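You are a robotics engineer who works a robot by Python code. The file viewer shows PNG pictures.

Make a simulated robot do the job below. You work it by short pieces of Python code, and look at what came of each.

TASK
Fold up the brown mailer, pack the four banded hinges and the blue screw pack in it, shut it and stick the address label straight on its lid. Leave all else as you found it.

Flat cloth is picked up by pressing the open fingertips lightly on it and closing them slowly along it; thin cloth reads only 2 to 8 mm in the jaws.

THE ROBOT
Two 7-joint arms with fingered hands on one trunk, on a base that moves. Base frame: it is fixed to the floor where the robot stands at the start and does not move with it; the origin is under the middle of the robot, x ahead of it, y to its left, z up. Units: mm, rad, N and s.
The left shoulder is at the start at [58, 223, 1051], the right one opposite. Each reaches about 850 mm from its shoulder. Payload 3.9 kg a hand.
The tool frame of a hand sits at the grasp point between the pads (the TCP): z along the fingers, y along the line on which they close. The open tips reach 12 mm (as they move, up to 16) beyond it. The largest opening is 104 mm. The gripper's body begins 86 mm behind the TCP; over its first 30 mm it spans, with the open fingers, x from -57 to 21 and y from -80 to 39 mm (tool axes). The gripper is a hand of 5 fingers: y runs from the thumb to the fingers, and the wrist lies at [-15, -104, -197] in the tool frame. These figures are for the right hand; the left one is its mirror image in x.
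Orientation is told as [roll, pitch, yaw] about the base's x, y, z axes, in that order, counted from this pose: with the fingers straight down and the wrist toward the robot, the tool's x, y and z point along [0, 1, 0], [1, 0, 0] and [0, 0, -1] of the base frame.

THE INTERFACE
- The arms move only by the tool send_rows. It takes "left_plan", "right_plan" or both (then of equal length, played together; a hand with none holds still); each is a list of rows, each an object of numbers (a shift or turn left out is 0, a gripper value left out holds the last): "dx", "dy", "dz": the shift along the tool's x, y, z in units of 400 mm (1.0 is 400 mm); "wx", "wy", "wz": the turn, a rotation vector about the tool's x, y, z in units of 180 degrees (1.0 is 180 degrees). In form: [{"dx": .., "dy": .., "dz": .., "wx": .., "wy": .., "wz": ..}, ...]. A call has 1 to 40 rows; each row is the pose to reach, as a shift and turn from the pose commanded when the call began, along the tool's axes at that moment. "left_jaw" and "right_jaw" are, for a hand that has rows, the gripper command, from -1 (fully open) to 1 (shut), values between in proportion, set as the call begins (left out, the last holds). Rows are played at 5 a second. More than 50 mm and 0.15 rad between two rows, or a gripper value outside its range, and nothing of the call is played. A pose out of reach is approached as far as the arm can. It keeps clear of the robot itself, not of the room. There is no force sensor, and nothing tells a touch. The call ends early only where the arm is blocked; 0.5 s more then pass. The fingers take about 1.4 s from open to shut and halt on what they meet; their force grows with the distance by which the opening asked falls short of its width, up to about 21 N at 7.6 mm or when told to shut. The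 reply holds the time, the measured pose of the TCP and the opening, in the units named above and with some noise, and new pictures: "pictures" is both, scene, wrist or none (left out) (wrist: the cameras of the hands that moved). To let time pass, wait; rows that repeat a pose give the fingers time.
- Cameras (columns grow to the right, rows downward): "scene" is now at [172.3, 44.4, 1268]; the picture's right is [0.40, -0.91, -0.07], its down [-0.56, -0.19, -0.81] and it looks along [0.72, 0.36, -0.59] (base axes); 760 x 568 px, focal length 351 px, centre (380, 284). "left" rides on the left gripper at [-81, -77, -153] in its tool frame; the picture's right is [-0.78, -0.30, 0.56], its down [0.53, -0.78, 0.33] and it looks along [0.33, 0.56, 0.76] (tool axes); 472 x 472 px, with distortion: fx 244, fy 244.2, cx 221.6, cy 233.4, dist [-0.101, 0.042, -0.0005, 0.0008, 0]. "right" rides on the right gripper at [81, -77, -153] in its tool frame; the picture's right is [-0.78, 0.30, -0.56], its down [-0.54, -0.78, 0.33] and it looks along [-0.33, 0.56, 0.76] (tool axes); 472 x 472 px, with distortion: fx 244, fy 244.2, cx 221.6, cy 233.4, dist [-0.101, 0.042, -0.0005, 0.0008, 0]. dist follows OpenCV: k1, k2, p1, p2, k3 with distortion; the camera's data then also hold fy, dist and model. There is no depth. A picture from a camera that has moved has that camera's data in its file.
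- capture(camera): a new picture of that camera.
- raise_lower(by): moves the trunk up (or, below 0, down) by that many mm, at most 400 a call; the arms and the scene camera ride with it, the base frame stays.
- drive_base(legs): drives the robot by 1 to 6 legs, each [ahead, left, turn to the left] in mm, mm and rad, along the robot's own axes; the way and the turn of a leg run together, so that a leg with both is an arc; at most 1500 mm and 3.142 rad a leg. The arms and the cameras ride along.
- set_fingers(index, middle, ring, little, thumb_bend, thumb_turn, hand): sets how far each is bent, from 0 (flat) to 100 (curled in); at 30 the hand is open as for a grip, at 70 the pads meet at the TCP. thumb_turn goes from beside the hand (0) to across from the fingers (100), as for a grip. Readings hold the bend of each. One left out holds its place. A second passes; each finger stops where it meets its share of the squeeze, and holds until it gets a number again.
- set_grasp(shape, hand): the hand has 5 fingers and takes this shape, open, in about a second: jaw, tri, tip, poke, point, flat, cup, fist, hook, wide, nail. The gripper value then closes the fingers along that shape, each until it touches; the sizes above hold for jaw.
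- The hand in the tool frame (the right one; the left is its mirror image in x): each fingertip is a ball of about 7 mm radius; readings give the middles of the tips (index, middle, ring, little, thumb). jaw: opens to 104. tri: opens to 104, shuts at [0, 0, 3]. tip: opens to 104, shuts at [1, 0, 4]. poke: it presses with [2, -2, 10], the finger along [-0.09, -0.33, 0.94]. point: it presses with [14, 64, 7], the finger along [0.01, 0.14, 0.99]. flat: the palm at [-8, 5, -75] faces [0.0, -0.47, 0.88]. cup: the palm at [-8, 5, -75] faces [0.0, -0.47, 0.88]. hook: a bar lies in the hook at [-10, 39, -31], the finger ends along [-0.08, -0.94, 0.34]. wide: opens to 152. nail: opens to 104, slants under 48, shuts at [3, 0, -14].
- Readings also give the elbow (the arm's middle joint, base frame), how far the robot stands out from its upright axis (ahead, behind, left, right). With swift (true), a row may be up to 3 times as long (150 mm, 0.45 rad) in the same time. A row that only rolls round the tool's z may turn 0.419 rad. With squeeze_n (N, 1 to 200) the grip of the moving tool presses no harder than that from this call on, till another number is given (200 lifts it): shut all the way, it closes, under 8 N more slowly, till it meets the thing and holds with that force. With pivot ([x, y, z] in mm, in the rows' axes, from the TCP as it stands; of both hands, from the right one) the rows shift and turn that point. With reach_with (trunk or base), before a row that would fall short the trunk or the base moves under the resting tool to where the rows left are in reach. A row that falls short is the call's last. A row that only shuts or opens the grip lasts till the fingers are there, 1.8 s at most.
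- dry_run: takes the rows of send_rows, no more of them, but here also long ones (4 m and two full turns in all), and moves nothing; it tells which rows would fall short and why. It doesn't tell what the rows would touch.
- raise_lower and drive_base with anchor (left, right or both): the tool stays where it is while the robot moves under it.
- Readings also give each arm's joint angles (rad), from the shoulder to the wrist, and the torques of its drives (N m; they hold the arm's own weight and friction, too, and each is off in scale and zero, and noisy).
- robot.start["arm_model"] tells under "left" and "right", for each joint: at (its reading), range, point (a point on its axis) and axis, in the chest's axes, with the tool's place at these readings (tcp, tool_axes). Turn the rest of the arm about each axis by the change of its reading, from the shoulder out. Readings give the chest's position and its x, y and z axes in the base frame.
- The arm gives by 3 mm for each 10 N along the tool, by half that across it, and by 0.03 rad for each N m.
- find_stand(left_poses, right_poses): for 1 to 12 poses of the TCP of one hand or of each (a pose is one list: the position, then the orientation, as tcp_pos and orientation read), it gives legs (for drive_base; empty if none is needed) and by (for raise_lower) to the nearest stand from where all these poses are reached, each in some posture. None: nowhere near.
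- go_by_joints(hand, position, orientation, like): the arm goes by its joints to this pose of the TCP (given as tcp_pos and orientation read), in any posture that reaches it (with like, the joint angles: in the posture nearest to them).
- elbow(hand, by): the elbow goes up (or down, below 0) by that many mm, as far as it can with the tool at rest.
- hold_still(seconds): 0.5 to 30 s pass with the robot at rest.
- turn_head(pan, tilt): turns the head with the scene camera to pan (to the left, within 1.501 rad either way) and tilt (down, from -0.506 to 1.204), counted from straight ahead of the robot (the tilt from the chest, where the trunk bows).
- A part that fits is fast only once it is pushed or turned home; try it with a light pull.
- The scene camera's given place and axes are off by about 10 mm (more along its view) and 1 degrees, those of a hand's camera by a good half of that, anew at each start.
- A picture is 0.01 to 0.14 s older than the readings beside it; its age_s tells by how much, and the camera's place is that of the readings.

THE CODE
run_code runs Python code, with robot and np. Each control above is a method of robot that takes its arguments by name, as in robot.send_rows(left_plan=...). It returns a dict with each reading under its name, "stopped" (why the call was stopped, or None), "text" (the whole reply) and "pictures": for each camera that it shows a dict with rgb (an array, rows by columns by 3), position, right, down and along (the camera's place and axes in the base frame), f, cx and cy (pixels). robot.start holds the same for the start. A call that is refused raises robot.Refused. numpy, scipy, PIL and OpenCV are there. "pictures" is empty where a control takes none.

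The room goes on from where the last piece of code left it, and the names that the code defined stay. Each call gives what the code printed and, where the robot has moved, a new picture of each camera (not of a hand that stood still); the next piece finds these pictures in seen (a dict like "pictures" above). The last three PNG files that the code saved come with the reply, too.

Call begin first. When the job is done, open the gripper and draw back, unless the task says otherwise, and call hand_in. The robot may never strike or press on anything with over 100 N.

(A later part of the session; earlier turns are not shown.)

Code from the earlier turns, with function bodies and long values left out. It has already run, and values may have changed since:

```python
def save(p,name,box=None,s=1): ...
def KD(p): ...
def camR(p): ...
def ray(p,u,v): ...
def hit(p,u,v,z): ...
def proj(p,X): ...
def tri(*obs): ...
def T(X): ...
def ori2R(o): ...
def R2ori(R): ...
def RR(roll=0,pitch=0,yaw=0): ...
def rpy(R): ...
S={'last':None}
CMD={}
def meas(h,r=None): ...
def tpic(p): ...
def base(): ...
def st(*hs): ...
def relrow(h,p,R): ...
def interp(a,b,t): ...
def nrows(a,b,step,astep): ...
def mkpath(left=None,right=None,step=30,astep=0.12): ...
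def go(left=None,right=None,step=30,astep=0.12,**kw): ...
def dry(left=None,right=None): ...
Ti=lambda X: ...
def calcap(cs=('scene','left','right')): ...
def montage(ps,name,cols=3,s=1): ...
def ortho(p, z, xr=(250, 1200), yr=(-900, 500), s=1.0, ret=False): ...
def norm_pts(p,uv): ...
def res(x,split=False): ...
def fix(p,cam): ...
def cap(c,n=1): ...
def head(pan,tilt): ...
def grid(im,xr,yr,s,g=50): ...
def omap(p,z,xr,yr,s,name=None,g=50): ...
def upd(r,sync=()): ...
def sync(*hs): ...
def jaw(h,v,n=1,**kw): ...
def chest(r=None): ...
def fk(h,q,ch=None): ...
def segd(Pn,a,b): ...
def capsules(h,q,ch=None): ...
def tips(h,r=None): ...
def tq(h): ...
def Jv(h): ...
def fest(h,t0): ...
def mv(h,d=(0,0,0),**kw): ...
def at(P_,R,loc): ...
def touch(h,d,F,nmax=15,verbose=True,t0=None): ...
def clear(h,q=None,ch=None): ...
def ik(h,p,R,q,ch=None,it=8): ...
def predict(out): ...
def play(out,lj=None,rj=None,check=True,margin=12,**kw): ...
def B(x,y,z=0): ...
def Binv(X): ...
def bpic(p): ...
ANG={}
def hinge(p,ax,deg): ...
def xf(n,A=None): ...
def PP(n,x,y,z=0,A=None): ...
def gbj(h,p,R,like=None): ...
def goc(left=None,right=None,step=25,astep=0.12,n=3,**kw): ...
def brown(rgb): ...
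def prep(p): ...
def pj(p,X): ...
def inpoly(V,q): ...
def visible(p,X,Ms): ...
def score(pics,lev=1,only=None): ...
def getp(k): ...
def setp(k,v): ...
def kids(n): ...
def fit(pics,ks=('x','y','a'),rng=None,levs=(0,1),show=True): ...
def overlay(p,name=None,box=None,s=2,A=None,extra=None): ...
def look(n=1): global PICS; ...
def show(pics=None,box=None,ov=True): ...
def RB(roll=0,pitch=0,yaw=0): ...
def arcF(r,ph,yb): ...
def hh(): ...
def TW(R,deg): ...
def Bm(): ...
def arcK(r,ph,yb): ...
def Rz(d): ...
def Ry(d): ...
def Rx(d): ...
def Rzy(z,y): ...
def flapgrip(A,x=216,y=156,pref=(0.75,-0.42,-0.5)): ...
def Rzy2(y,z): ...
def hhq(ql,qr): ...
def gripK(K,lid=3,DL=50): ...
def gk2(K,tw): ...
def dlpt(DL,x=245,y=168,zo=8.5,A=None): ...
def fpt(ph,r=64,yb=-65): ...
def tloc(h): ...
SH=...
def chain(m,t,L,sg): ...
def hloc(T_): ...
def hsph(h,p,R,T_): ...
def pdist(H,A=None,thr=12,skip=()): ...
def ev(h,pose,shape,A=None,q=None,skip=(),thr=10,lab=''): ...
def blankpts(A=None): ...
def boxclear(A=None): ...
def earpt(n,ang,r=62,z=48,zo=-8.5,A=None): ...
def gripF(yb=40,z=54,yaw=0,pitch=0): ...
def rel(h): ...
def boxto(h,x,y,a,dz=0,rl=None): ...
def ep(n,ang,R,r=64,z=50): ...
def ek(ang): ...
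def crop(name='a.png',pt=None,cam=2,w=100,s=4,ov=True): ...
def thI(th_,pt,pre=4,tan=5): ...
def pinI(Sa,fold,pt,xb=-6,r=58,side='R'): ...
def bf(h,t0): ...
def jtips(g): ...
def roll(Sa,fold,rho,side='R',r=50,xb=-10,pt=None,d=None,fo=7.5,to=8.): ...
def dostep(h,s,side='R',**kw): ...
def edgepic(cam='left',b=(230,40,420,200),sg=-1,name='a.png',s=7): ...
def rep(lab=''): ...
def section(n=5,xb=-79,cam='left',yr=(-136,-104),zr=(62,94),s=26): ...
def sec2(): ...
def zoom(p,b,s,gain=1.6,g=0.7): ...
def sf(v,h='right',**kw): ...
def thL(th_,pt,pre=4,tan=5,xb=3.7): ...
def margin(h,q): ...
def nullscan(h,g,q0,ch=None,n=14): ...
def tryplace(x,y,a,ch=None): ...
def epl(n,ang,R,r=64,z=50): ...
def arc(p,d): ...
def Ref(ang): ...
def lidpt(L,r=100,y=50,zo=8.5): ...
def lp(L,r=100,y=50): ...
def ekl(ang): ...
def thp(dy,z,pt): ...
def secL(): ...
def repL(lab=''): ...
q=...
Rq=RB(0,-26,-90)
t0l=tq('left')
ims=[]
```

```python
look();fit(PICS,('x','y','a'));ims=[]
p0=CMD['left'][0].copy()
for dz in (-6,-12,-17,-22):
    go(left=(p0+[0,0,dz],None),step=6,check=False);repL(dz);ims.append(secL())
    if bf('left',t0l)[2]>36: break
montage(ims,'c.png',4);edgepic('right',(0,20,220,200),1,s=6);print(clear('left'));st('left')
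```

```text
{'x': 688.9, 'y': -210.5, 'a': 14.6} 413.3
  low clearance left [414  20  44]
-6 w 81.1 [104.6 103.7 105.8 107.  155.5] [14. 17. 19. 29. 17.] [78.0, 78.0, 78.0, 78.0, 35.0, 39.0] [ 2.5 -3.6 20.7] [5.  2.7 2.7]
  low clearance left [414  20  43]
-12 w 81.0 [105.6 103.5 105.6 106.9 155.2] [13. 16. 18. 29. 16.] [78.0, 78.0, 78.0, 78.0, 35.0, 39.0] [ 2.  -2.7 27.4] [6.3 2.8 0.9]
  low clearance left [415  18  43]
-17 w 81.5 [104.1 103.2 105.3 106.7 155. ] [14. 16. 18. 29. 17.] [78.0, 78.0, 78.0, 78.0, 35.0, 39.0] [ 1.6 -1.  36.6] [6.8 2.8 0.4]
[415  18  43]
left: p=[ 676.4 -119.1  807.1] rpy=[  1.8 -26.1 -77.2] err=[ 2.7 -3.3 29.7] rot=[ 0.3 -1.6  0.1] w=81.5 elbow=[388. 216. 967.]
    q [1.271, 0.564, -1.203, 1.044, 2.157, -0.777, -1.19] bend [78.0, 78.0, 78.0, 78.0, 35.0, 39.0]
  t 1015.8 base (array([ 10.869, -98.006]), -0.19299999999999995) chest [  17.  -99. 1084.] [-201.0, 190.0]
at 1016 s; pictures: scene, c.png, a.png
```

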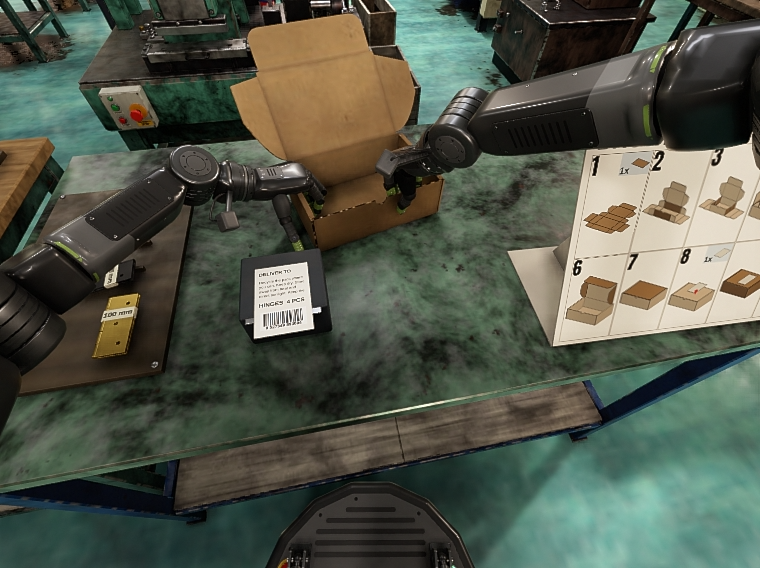

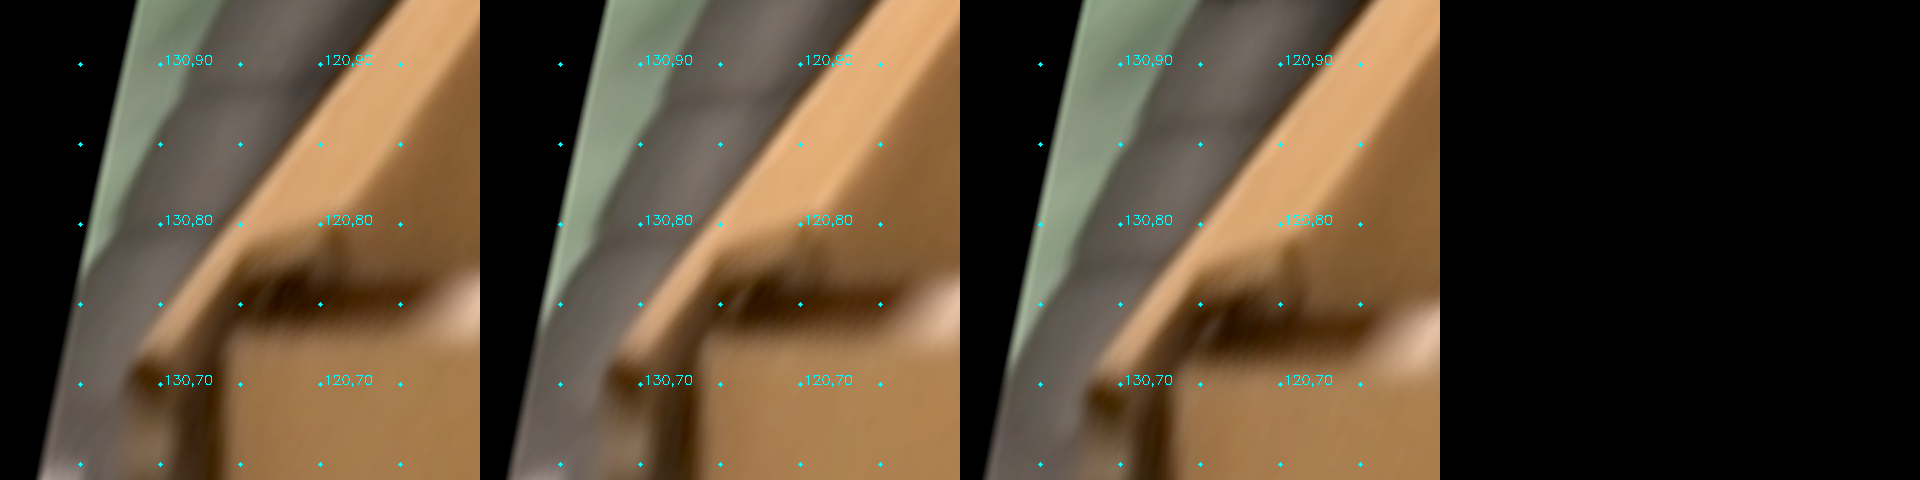

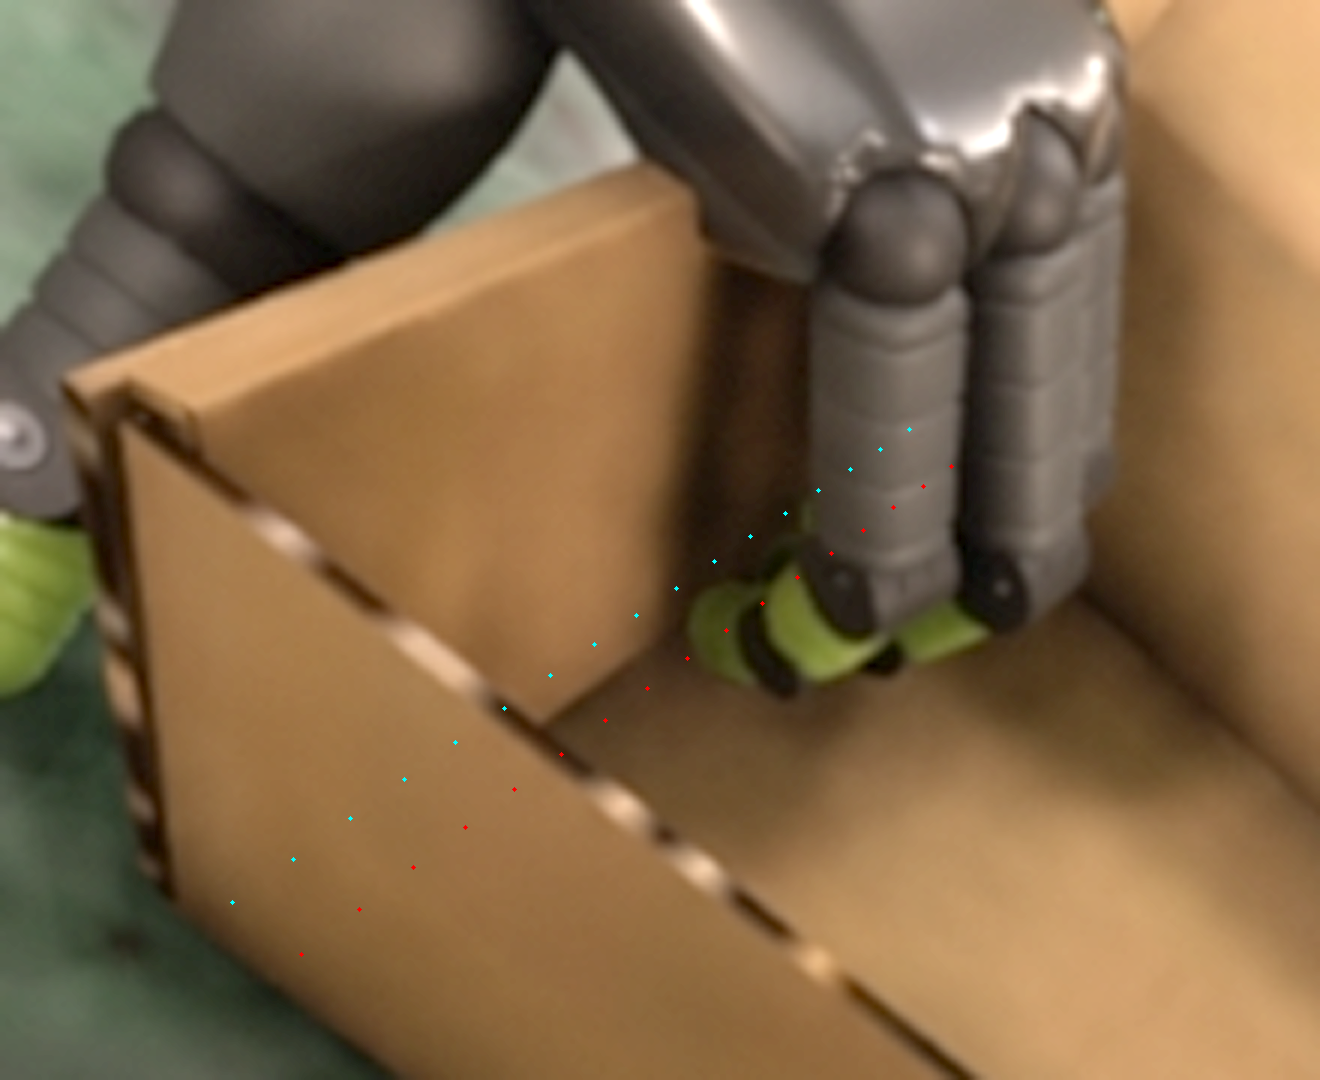

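```python
ims=[]
go(left=(p0+[0,0,-10],None),step=6,check=False);repL(-10)
for v in (80,82,84):
    sf(v,'left');repL(v);ims.append(secL())
    if v==82: edgepic('right',(0,20,220,200),1,s=5,name='b.png')
    if Binv(tips('left')[1])[1]>113: break
montage(ims,'c.png',4);edgepic('right',(0,20,220,200),1,s=5);print(clear('left'));st('left')
```

```text
low clearance left [412  18  43]
-10 w 81.4 [105.1 103.5 105.5 106.8 155.3] [14. 17. 19. 29. 17.] [78.0, 78.0, 78.0, 78.0, 35.0, 39.0] [ 1.6 -1.7 26.3] [4.4 2.8 1.6]
80 w 78.7 [107.9 106.2 109.2 110.9 154.2] [16. 18. 22. 30. 15.] [81.0, 80.0, 80.0, 81.0, 36.0, 36.0] [ 2.1 -5.4 24.9] [4.2 3.3 1.2]
82 w 77.9 [110.2 107.8 110.9 112.  153.8] [18. 21. 25. 32. 16.] [81.0, 81.0, 81.0, 81.0, 36.0, 36.0] [ 1.2 -5.9 25.9] [3.4 3.5 1.8]
84 w 77.0 [110.8 110.3 110.8 113.3 152.5] [23. 25. 26. 34. 16.] [83.0, 84.0, 82.0, 82.0, 36.0, 36.0] [ 2.1 -8.4 25.5] [3.6 3.8 1.2]
[411  18  41]
left: p=[ 675.9 -122.7  807.7] rpy=[  1.8 -26.9 -77.6] err=[ 2.2 -7.  23.3] rot=[-0.5 -1.7 -0.4] w=77.0 elbow=[389. 217. 967.]
    q [1.262, 0.557, -1.187, 1.04, 2.166, -0.784, -1.21] bend [83.0, 84.0, 82.0, 82.0, 36.0, 36.0]
  t 1020.5 base (array([ 10.801, -98.08 ]), -0.19499999999999995) chest [  18. -102. 1084.] [-201.0, 190.0]
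at 1021 s; pictures: scene, left, b.png, c.png, a.png
```

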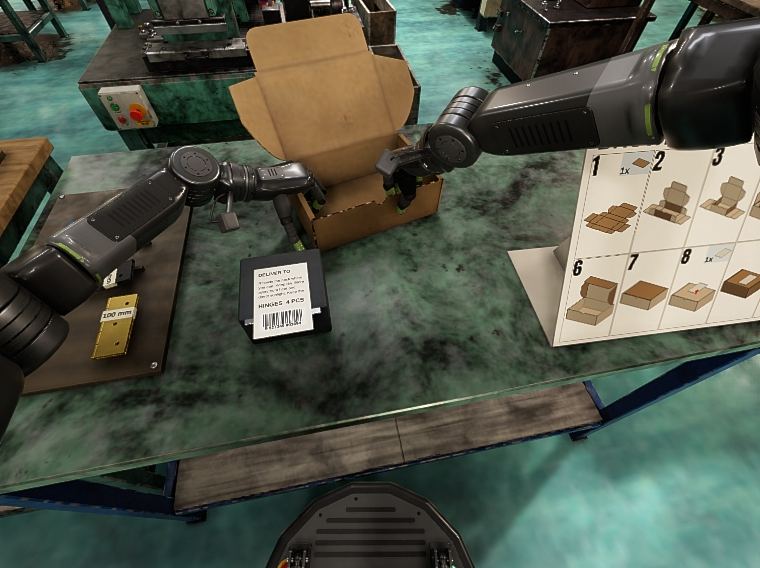

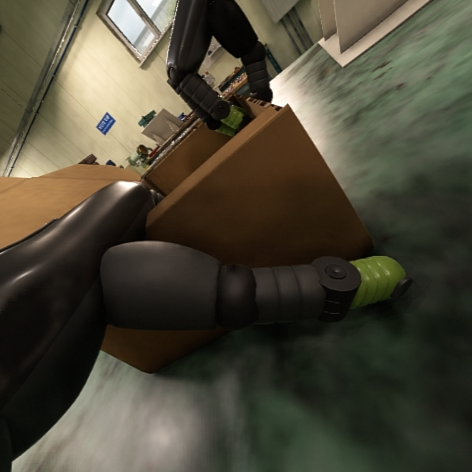

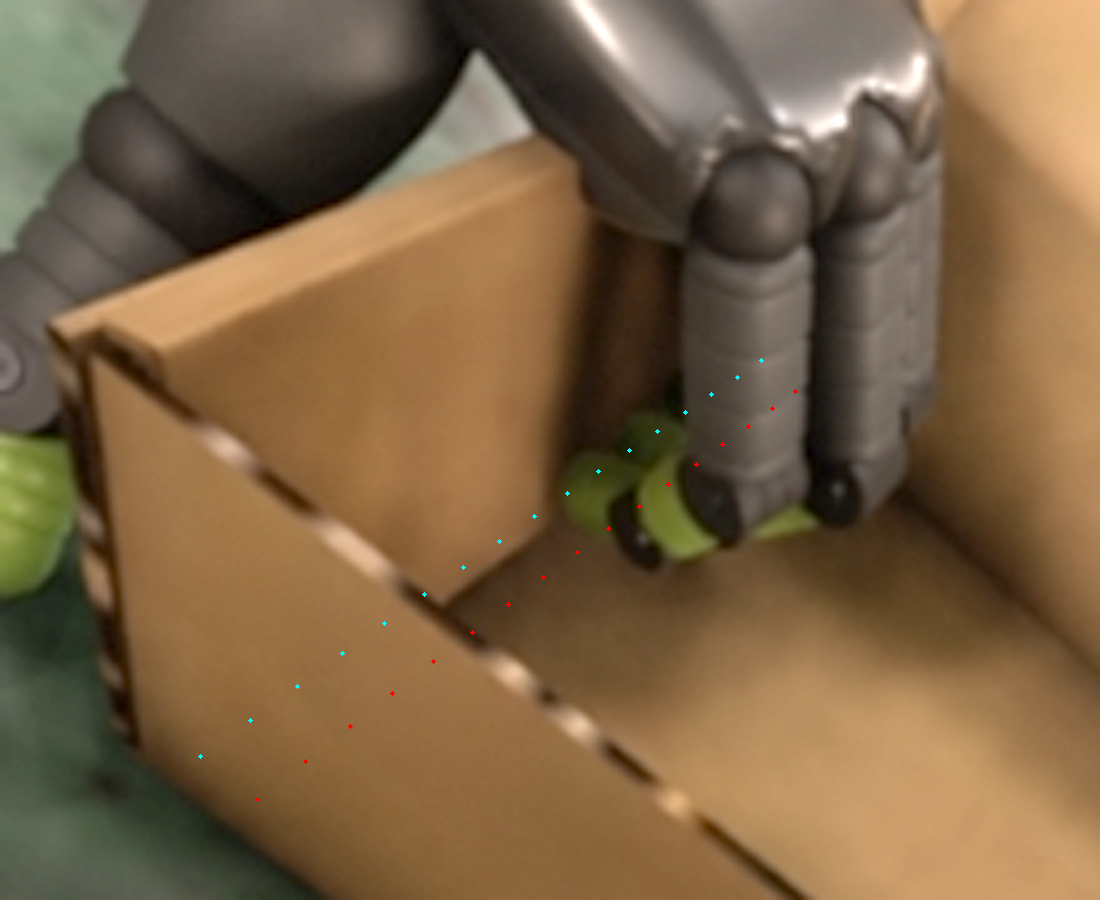

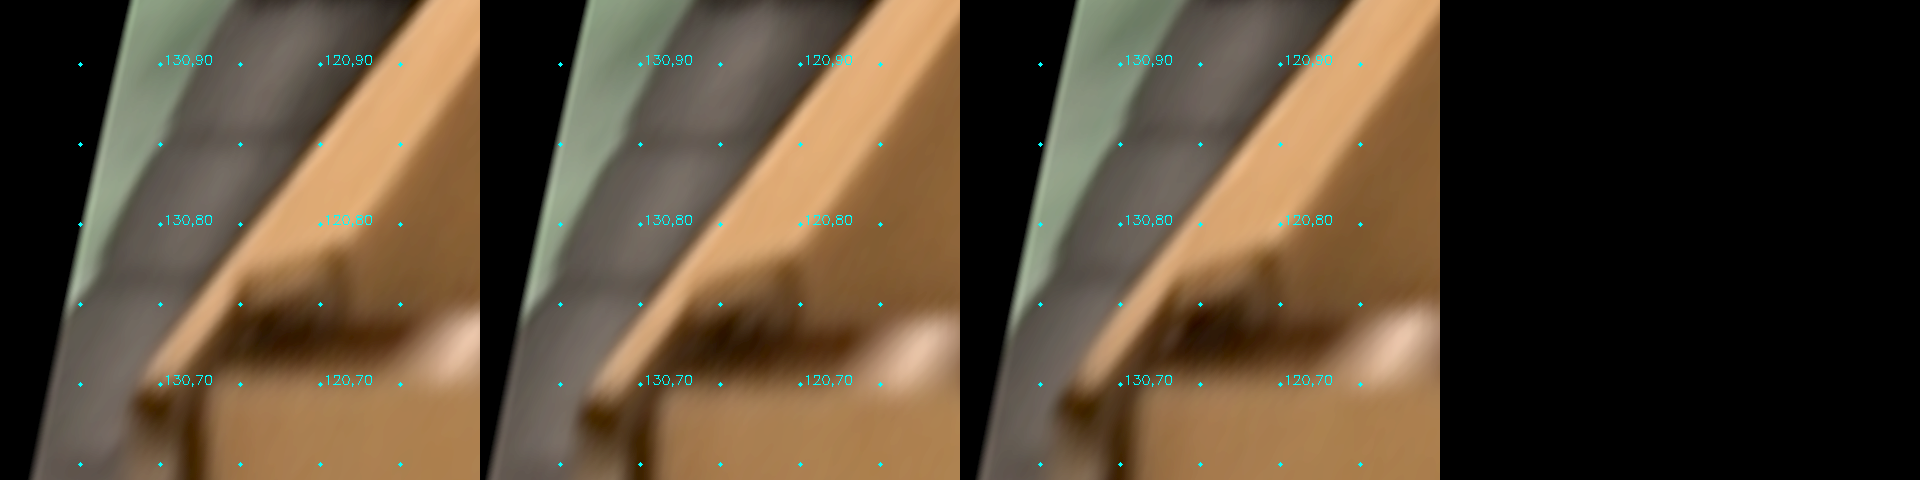

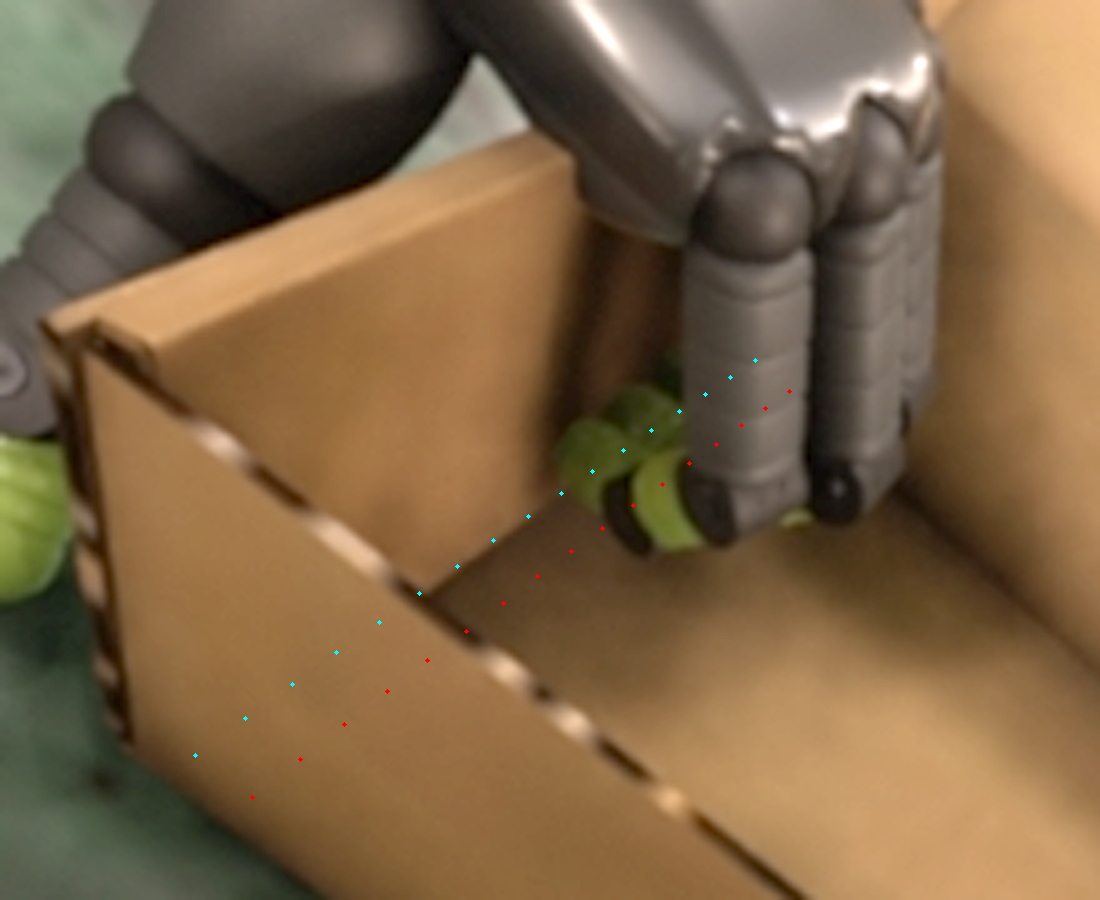

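```python
ims=[]
sf(86,'left');repL(86);ims.append(secL())
for dz in (-16,-22):
    go(left=(p0+[0,0,dz],None),step=6,check=False);repL(dz);ims.append(secL())
montage(ims,'c.png',4);edgepic('right',(0,20,220,200),1,s=5);print(clear('left'));st('left')
```

```text
86 w 76.9 [112.6 110.8 111.2 112.8 150.2] [26. 29. 28. 35. 15.] [85.0, 86.0, 84.0, 84.0, 35.0, 38.0] [  2.9 -10.3  23.9] [3.7 4.3 1.7]
  low clearance left [411  18  41]
-16 w 74.7 [114.9 112.9 114.7 115.1 151.8] [25. 29. 30. 37. 15.] [86.0, 86.0, 85.0, 85.0, 35.0, 38.0] [  2.1 -10.9  32.1] [5.8 4.2 0.6]
  low clearance left [411  16  41]
-22 w 75.1 [114.1 113.  114.1 114.6 150.7] [24. 29. 29. 36. 13.] [86.0, 86.0, 85.0, 85.0, 35.0, 38.0] [ 2.5 -9.2 39.3] [5.9 3.3 1.1]
[411  16  41]
left: p=[ 675.8 -124.3  805.4] rpy=[  2.1 -27.1 -77.6] err=[ 2.1 -8.5 33. ] rot=[-0.6 -2.1 -0.2] w=75.1 elbow=[390. 216. 966.]
    q [1.274, 0.557, -1.222, 1.033, 2.204, -0.763, -1.23] bend [86.0, 86.0, 85.0, 85.0, 35.0, 38.0]
  t 1023.3 base (array([ 10.869, -98.006]), -0.19299999999999995) chest [  16. -100. 1084.] [-201.0, 190.0]
at 1023 s; pictures: scene, c.png, a.png
```

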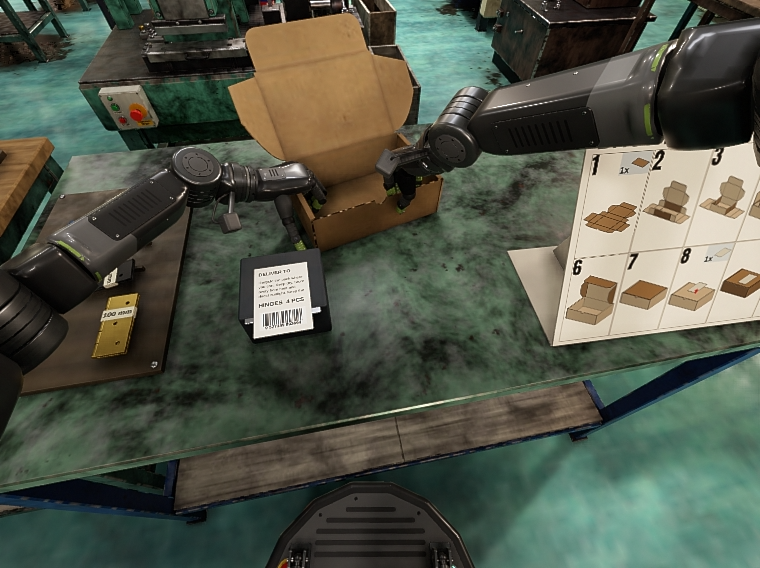

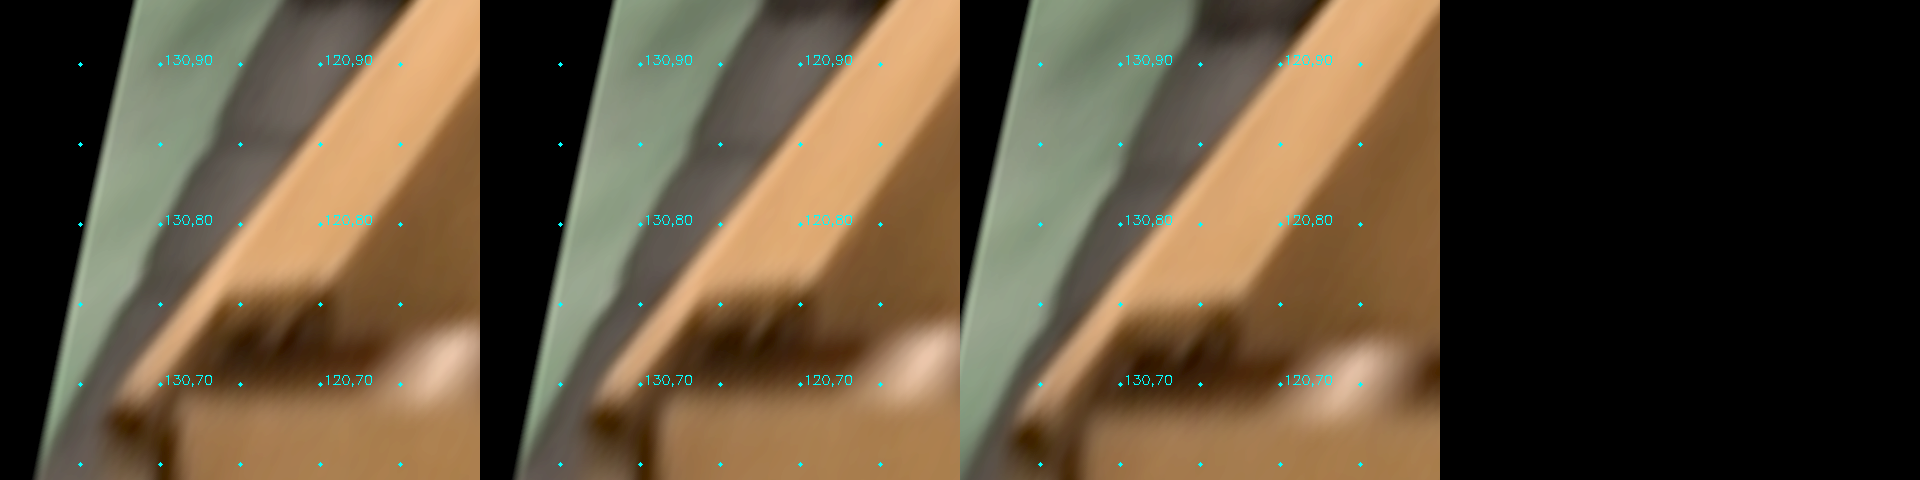

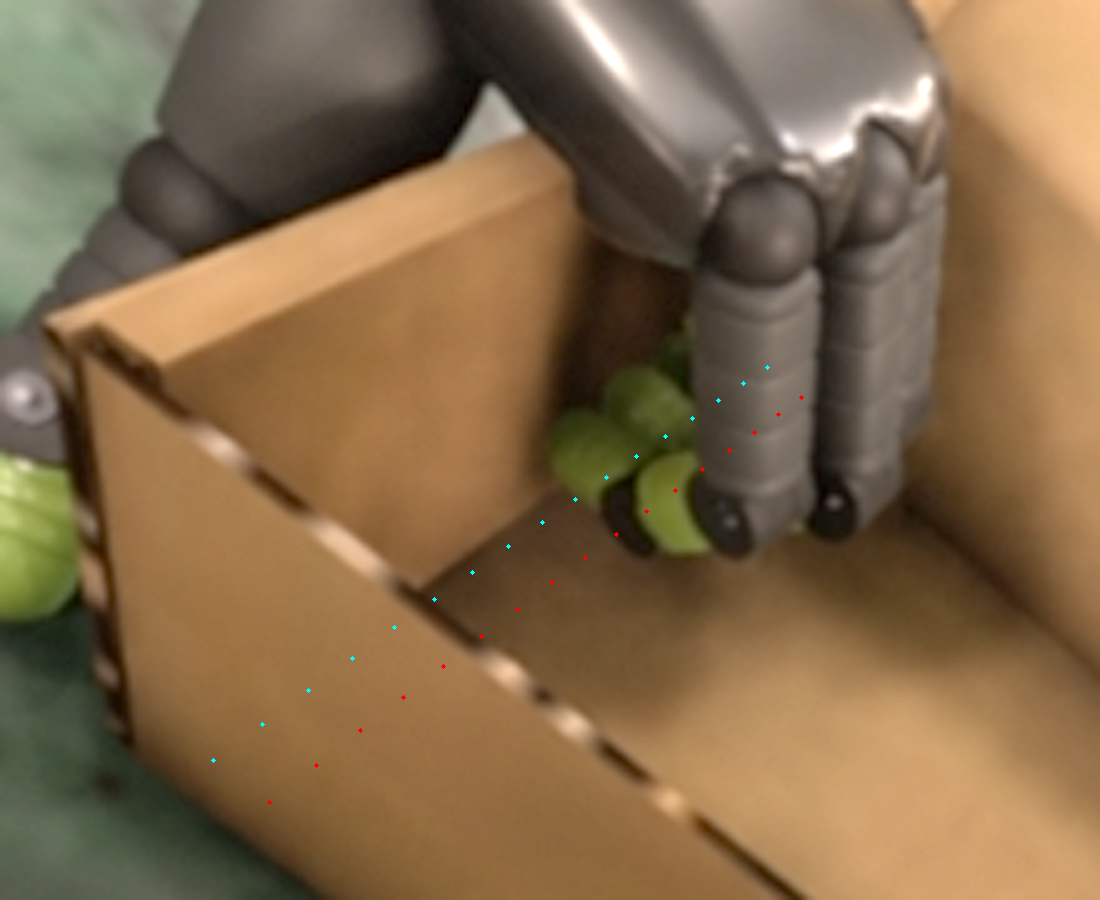

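```python
ims=[]
sf(78,'left');repL(78);ims.append(secL())
go(left=(p0+[0,0,8],None),step=6,check=False);repL()
go(left=(p0+[0,0,30],None),step=8,check=False);repL();ims.append(secL())
sf(60,'left')
goc(left=[(B(5,104,70),Rq),(B(0,110,135),Rq)],step=15)
upd(robot.hold_still(seconds=4));ims.append(secL())
montage(ims,'c.png',3);edgepic('right',(0,20,220,200),1,s=5)
```

```text
78 w 78.4 [107.8 105.1 106.1 108.6 155.1] [14. 15. 18. 26. 14.] [80.0, 79.0, 78.0, 79.0, 36.0, 36.0] [ 0.2 -2.6 37.6] [ 7.3  2.9 -0.4]
  low clearance left [414  20  43]
 w 83.2 [103.5 104.4 106.8 108.6 157.3] [12. 16. 19. 27. 19.] [77.0, 78.0, 78.0, 78.0, 35.0, 39.0] [ 1.9 -1.9  2.3] [1.1 2.7 2.3]
 w 81.3 [107.5 105.8 108.3 110.1 158.7] [32. 34. 37. 45. 37.] [78.0, 78.0, 78.0, 78.0, 35.0, 39.0] [ 0.1  0.1 -0.2] [1.4 0.9 3.4]
at 1036 s; pictures: scene, left, c.png, a.png
```

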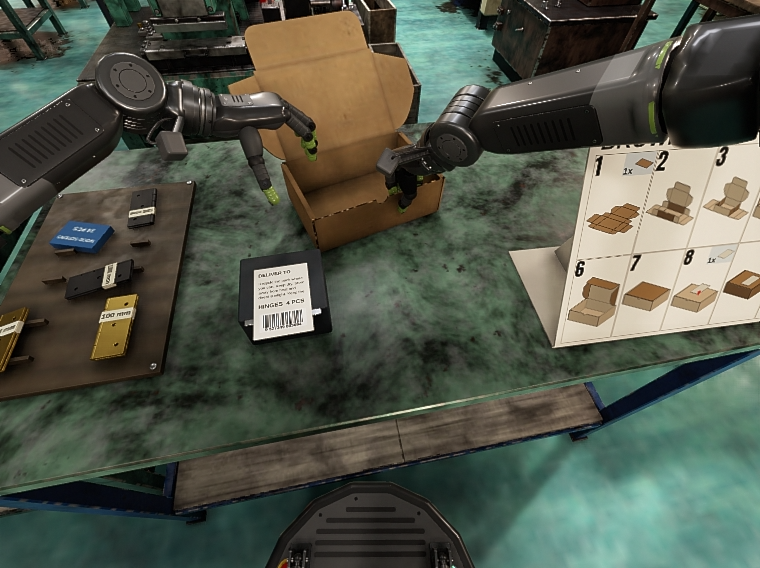

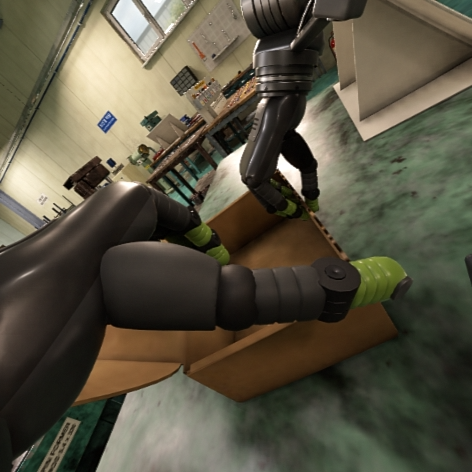

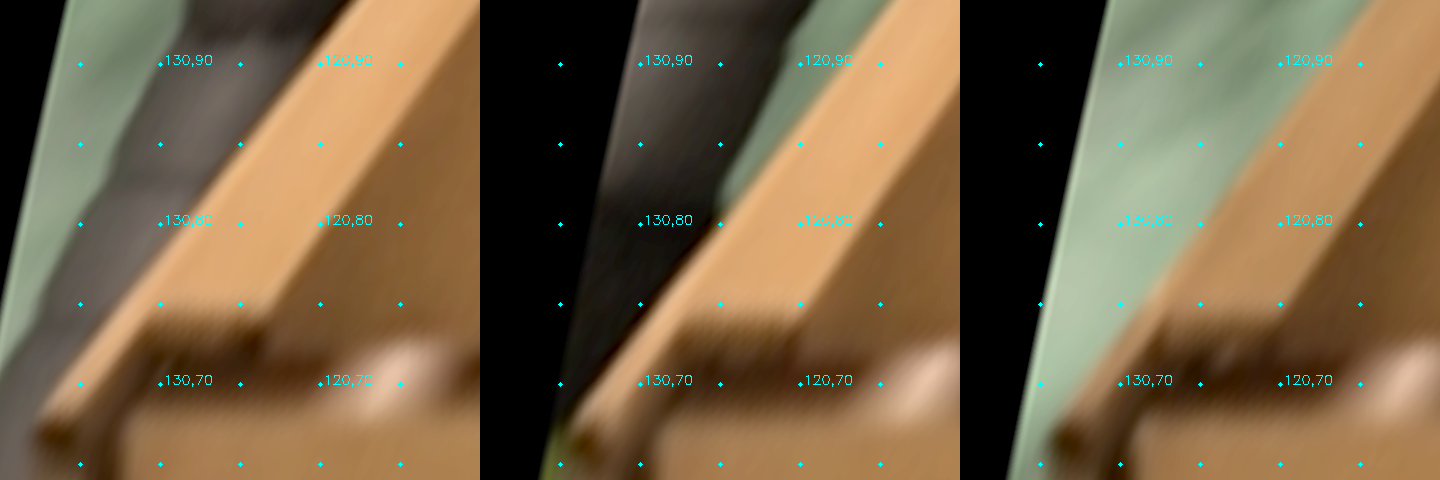

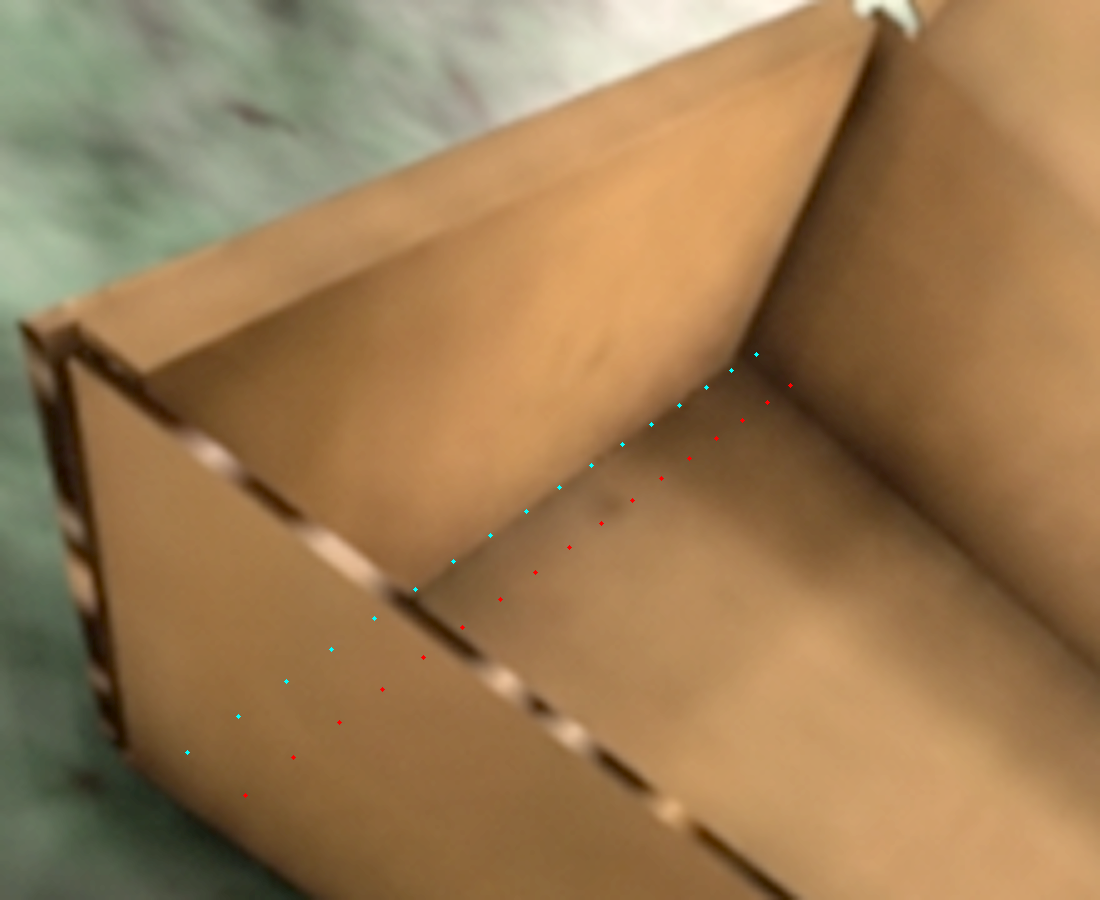

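```python
ANG.update(SL=90,TL=90,IL=90,eFL=90,eKL=90)
goc(left=[(np.array([600,60,1000.]),RR(0,-10,-50))],step=25)
upd(robot.set_grasp(shape='jaw',hand='left'),('left',))
look();fit(PICS,('x','y','a','F','K','lid','DL'))
goc(left=[(np.array([600,380,1010.]),RR(0,0,-10))],step=30)
pa=cap('left',3);head(0.55,0.8);pb=cap('scene',3)
save(pa,'a.png',None,2.4);save(pb,'b.png',None,2);st('left')
```

```text
{'x': 688.4, 'y': -211.7, 'a': 15.6, 'F': 89.2, 'K': 81.5, 'lid': -34.5, 'DL': 37.0} 582.0
left: p=[ 600.1  379.4 1010.6] rpy=[ 0.2  0.3 -9.8] err=[ 0.1 -0.6  0.6] rot=[0.2 0.3 0.2] w=96.4 elbow=[ 217.  417. 1098.]
    q [1.822, 1.449, -1.307, 1.37, 1.545, -1.314, -0.068] bend [31.0, 30.0, 30.0, 32.0, 35.0, 97.0]
  t 1053.6 base (array([ 10.801, -98.08 ]), -0.19499999999999995) chest [  18.  -99. 1090.] [-206.0, 185.0]
at 1055 s; pictures: scene, left, a.png, b.png
```

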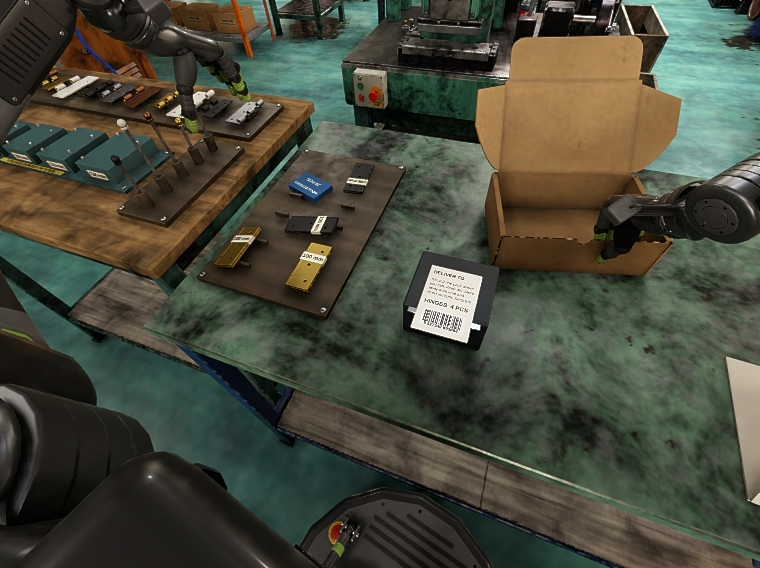

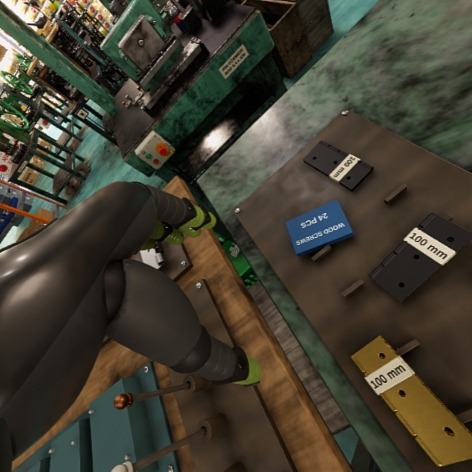

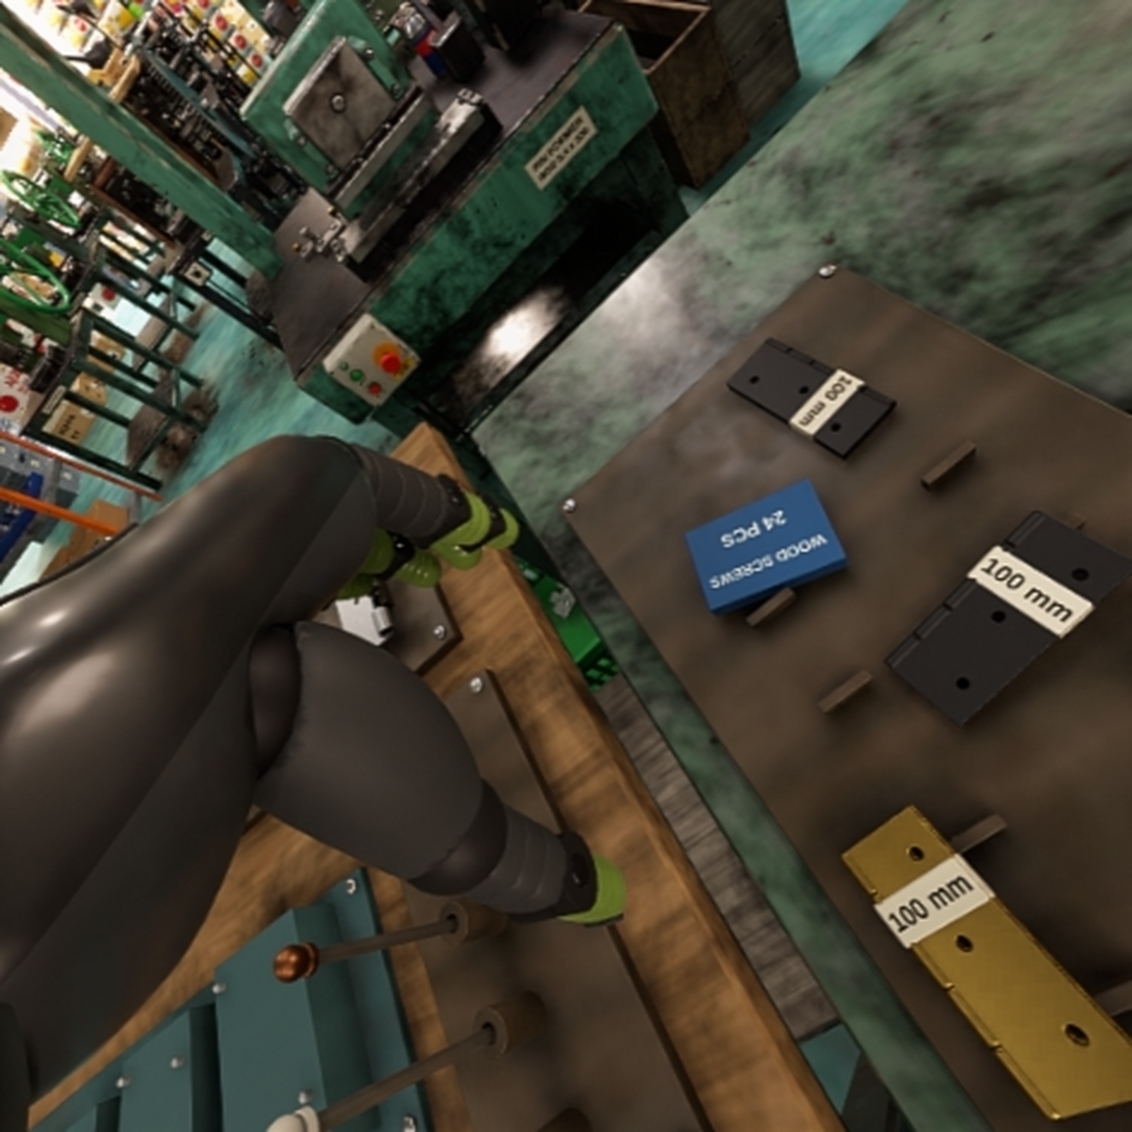

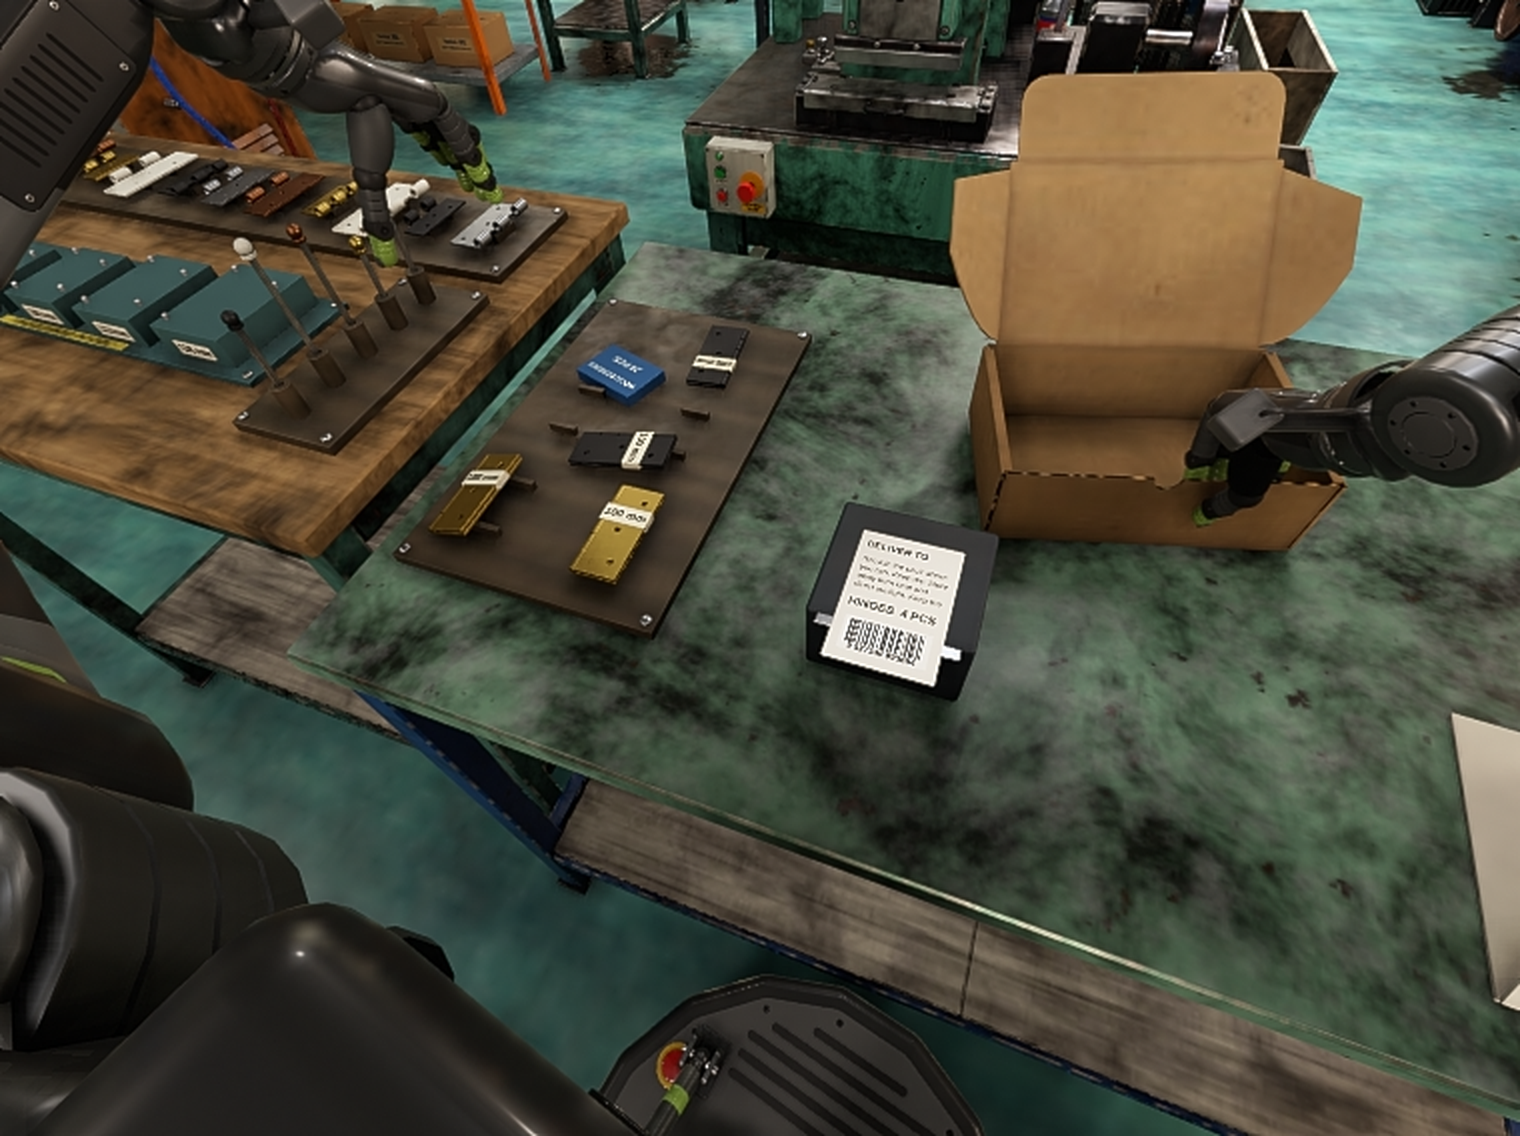

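```python
goc(left=[(np.array([520,340,960.]),RR(0,8,-10))],step=30)
pc=cap('left',3)
goc(left=[(np.array([690,350,950.]),RR(0,8,-10))],step=30)
pd_=cap('left',3)
save(pc,'a.png',None,2.4);save(pd_,'b.png',None,2.4)
def T2(a,b): return tri((pa,(a[0]+.5)/2.4-.5,(a[1]+.5)/2.4-.5),(pb,(b[0]+.5)/2-.5,(b[1]+.5)/2-.5))
for n,a,b in [('H3',(770,338),(748,331)),('H3',(893,404),(723,386)),('H3',(846,457),(686,380)),('H3',(727,384),(715,325)),('P',(686,535),(614,343)),('P',(806,481),(664,371)),('P',(848,562),(631,396)),('P',(712,609),(577,368)),('H2',(1036,511),(677,433)),('H2',(886,661),(580,432)),('H2',(962,722),(569,461)),('H4',(912,806),(522,456)),('H4',(843,856),(490,453)),('H4',(1053,1115),(428,527)),('pin',(295,962),(294,232)),('pin',(290,1128),(242,247)),('screw',(827,271),(804,335)),('screw',(570,506),(613,302))]:
    X,e=T2(a,b);print(n,X.round(1),e)
```

```text
H3 [789.6 189.6 813.9] [0.6, 0.6]
H3 [690.9 180.7 813.7] [0.4, 0.4]
H3 [684.2 220.9 816.6] [0.7, 0.7]
H3 [787.4 230.6 813.7] [1.3, 1.3]
P [711.5 320.  823.9] [1.4, 1.4]
P [686.8 247.1 820.8] [0.5, 0.5]
P [635.  262.9 822.2] [3.2, 3.2]
P [660.3 337.2 825. ] [0.3, 0.3]
H2 [593.3 189.2 828.8] [1.3, 1.3]
H2 [579.4 287.9 818.8] [2.3, 2.3]
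H2 [539.9 280.9 816.3] [0.3, 0.3]
H4 [523.9 322.3 825.3] [1.0, 1.0]
H4 [522.8 361.6 819. ] [1.7, 1.7]
H4 [423.5 359.1 820.3] [0.6, 0.6]
pin [580.2 532.3 988.2] [0.5, 0.5]
pin [533.  536.9 997.7] [1.7, 1.7]
screw [804.3 128.2 809.5] [0.5, 0.5]
screw [804.6 371.9 809.6] [0.2, 0.2]
at 1066 s; pictures: scene, left, a.png, b.png
```

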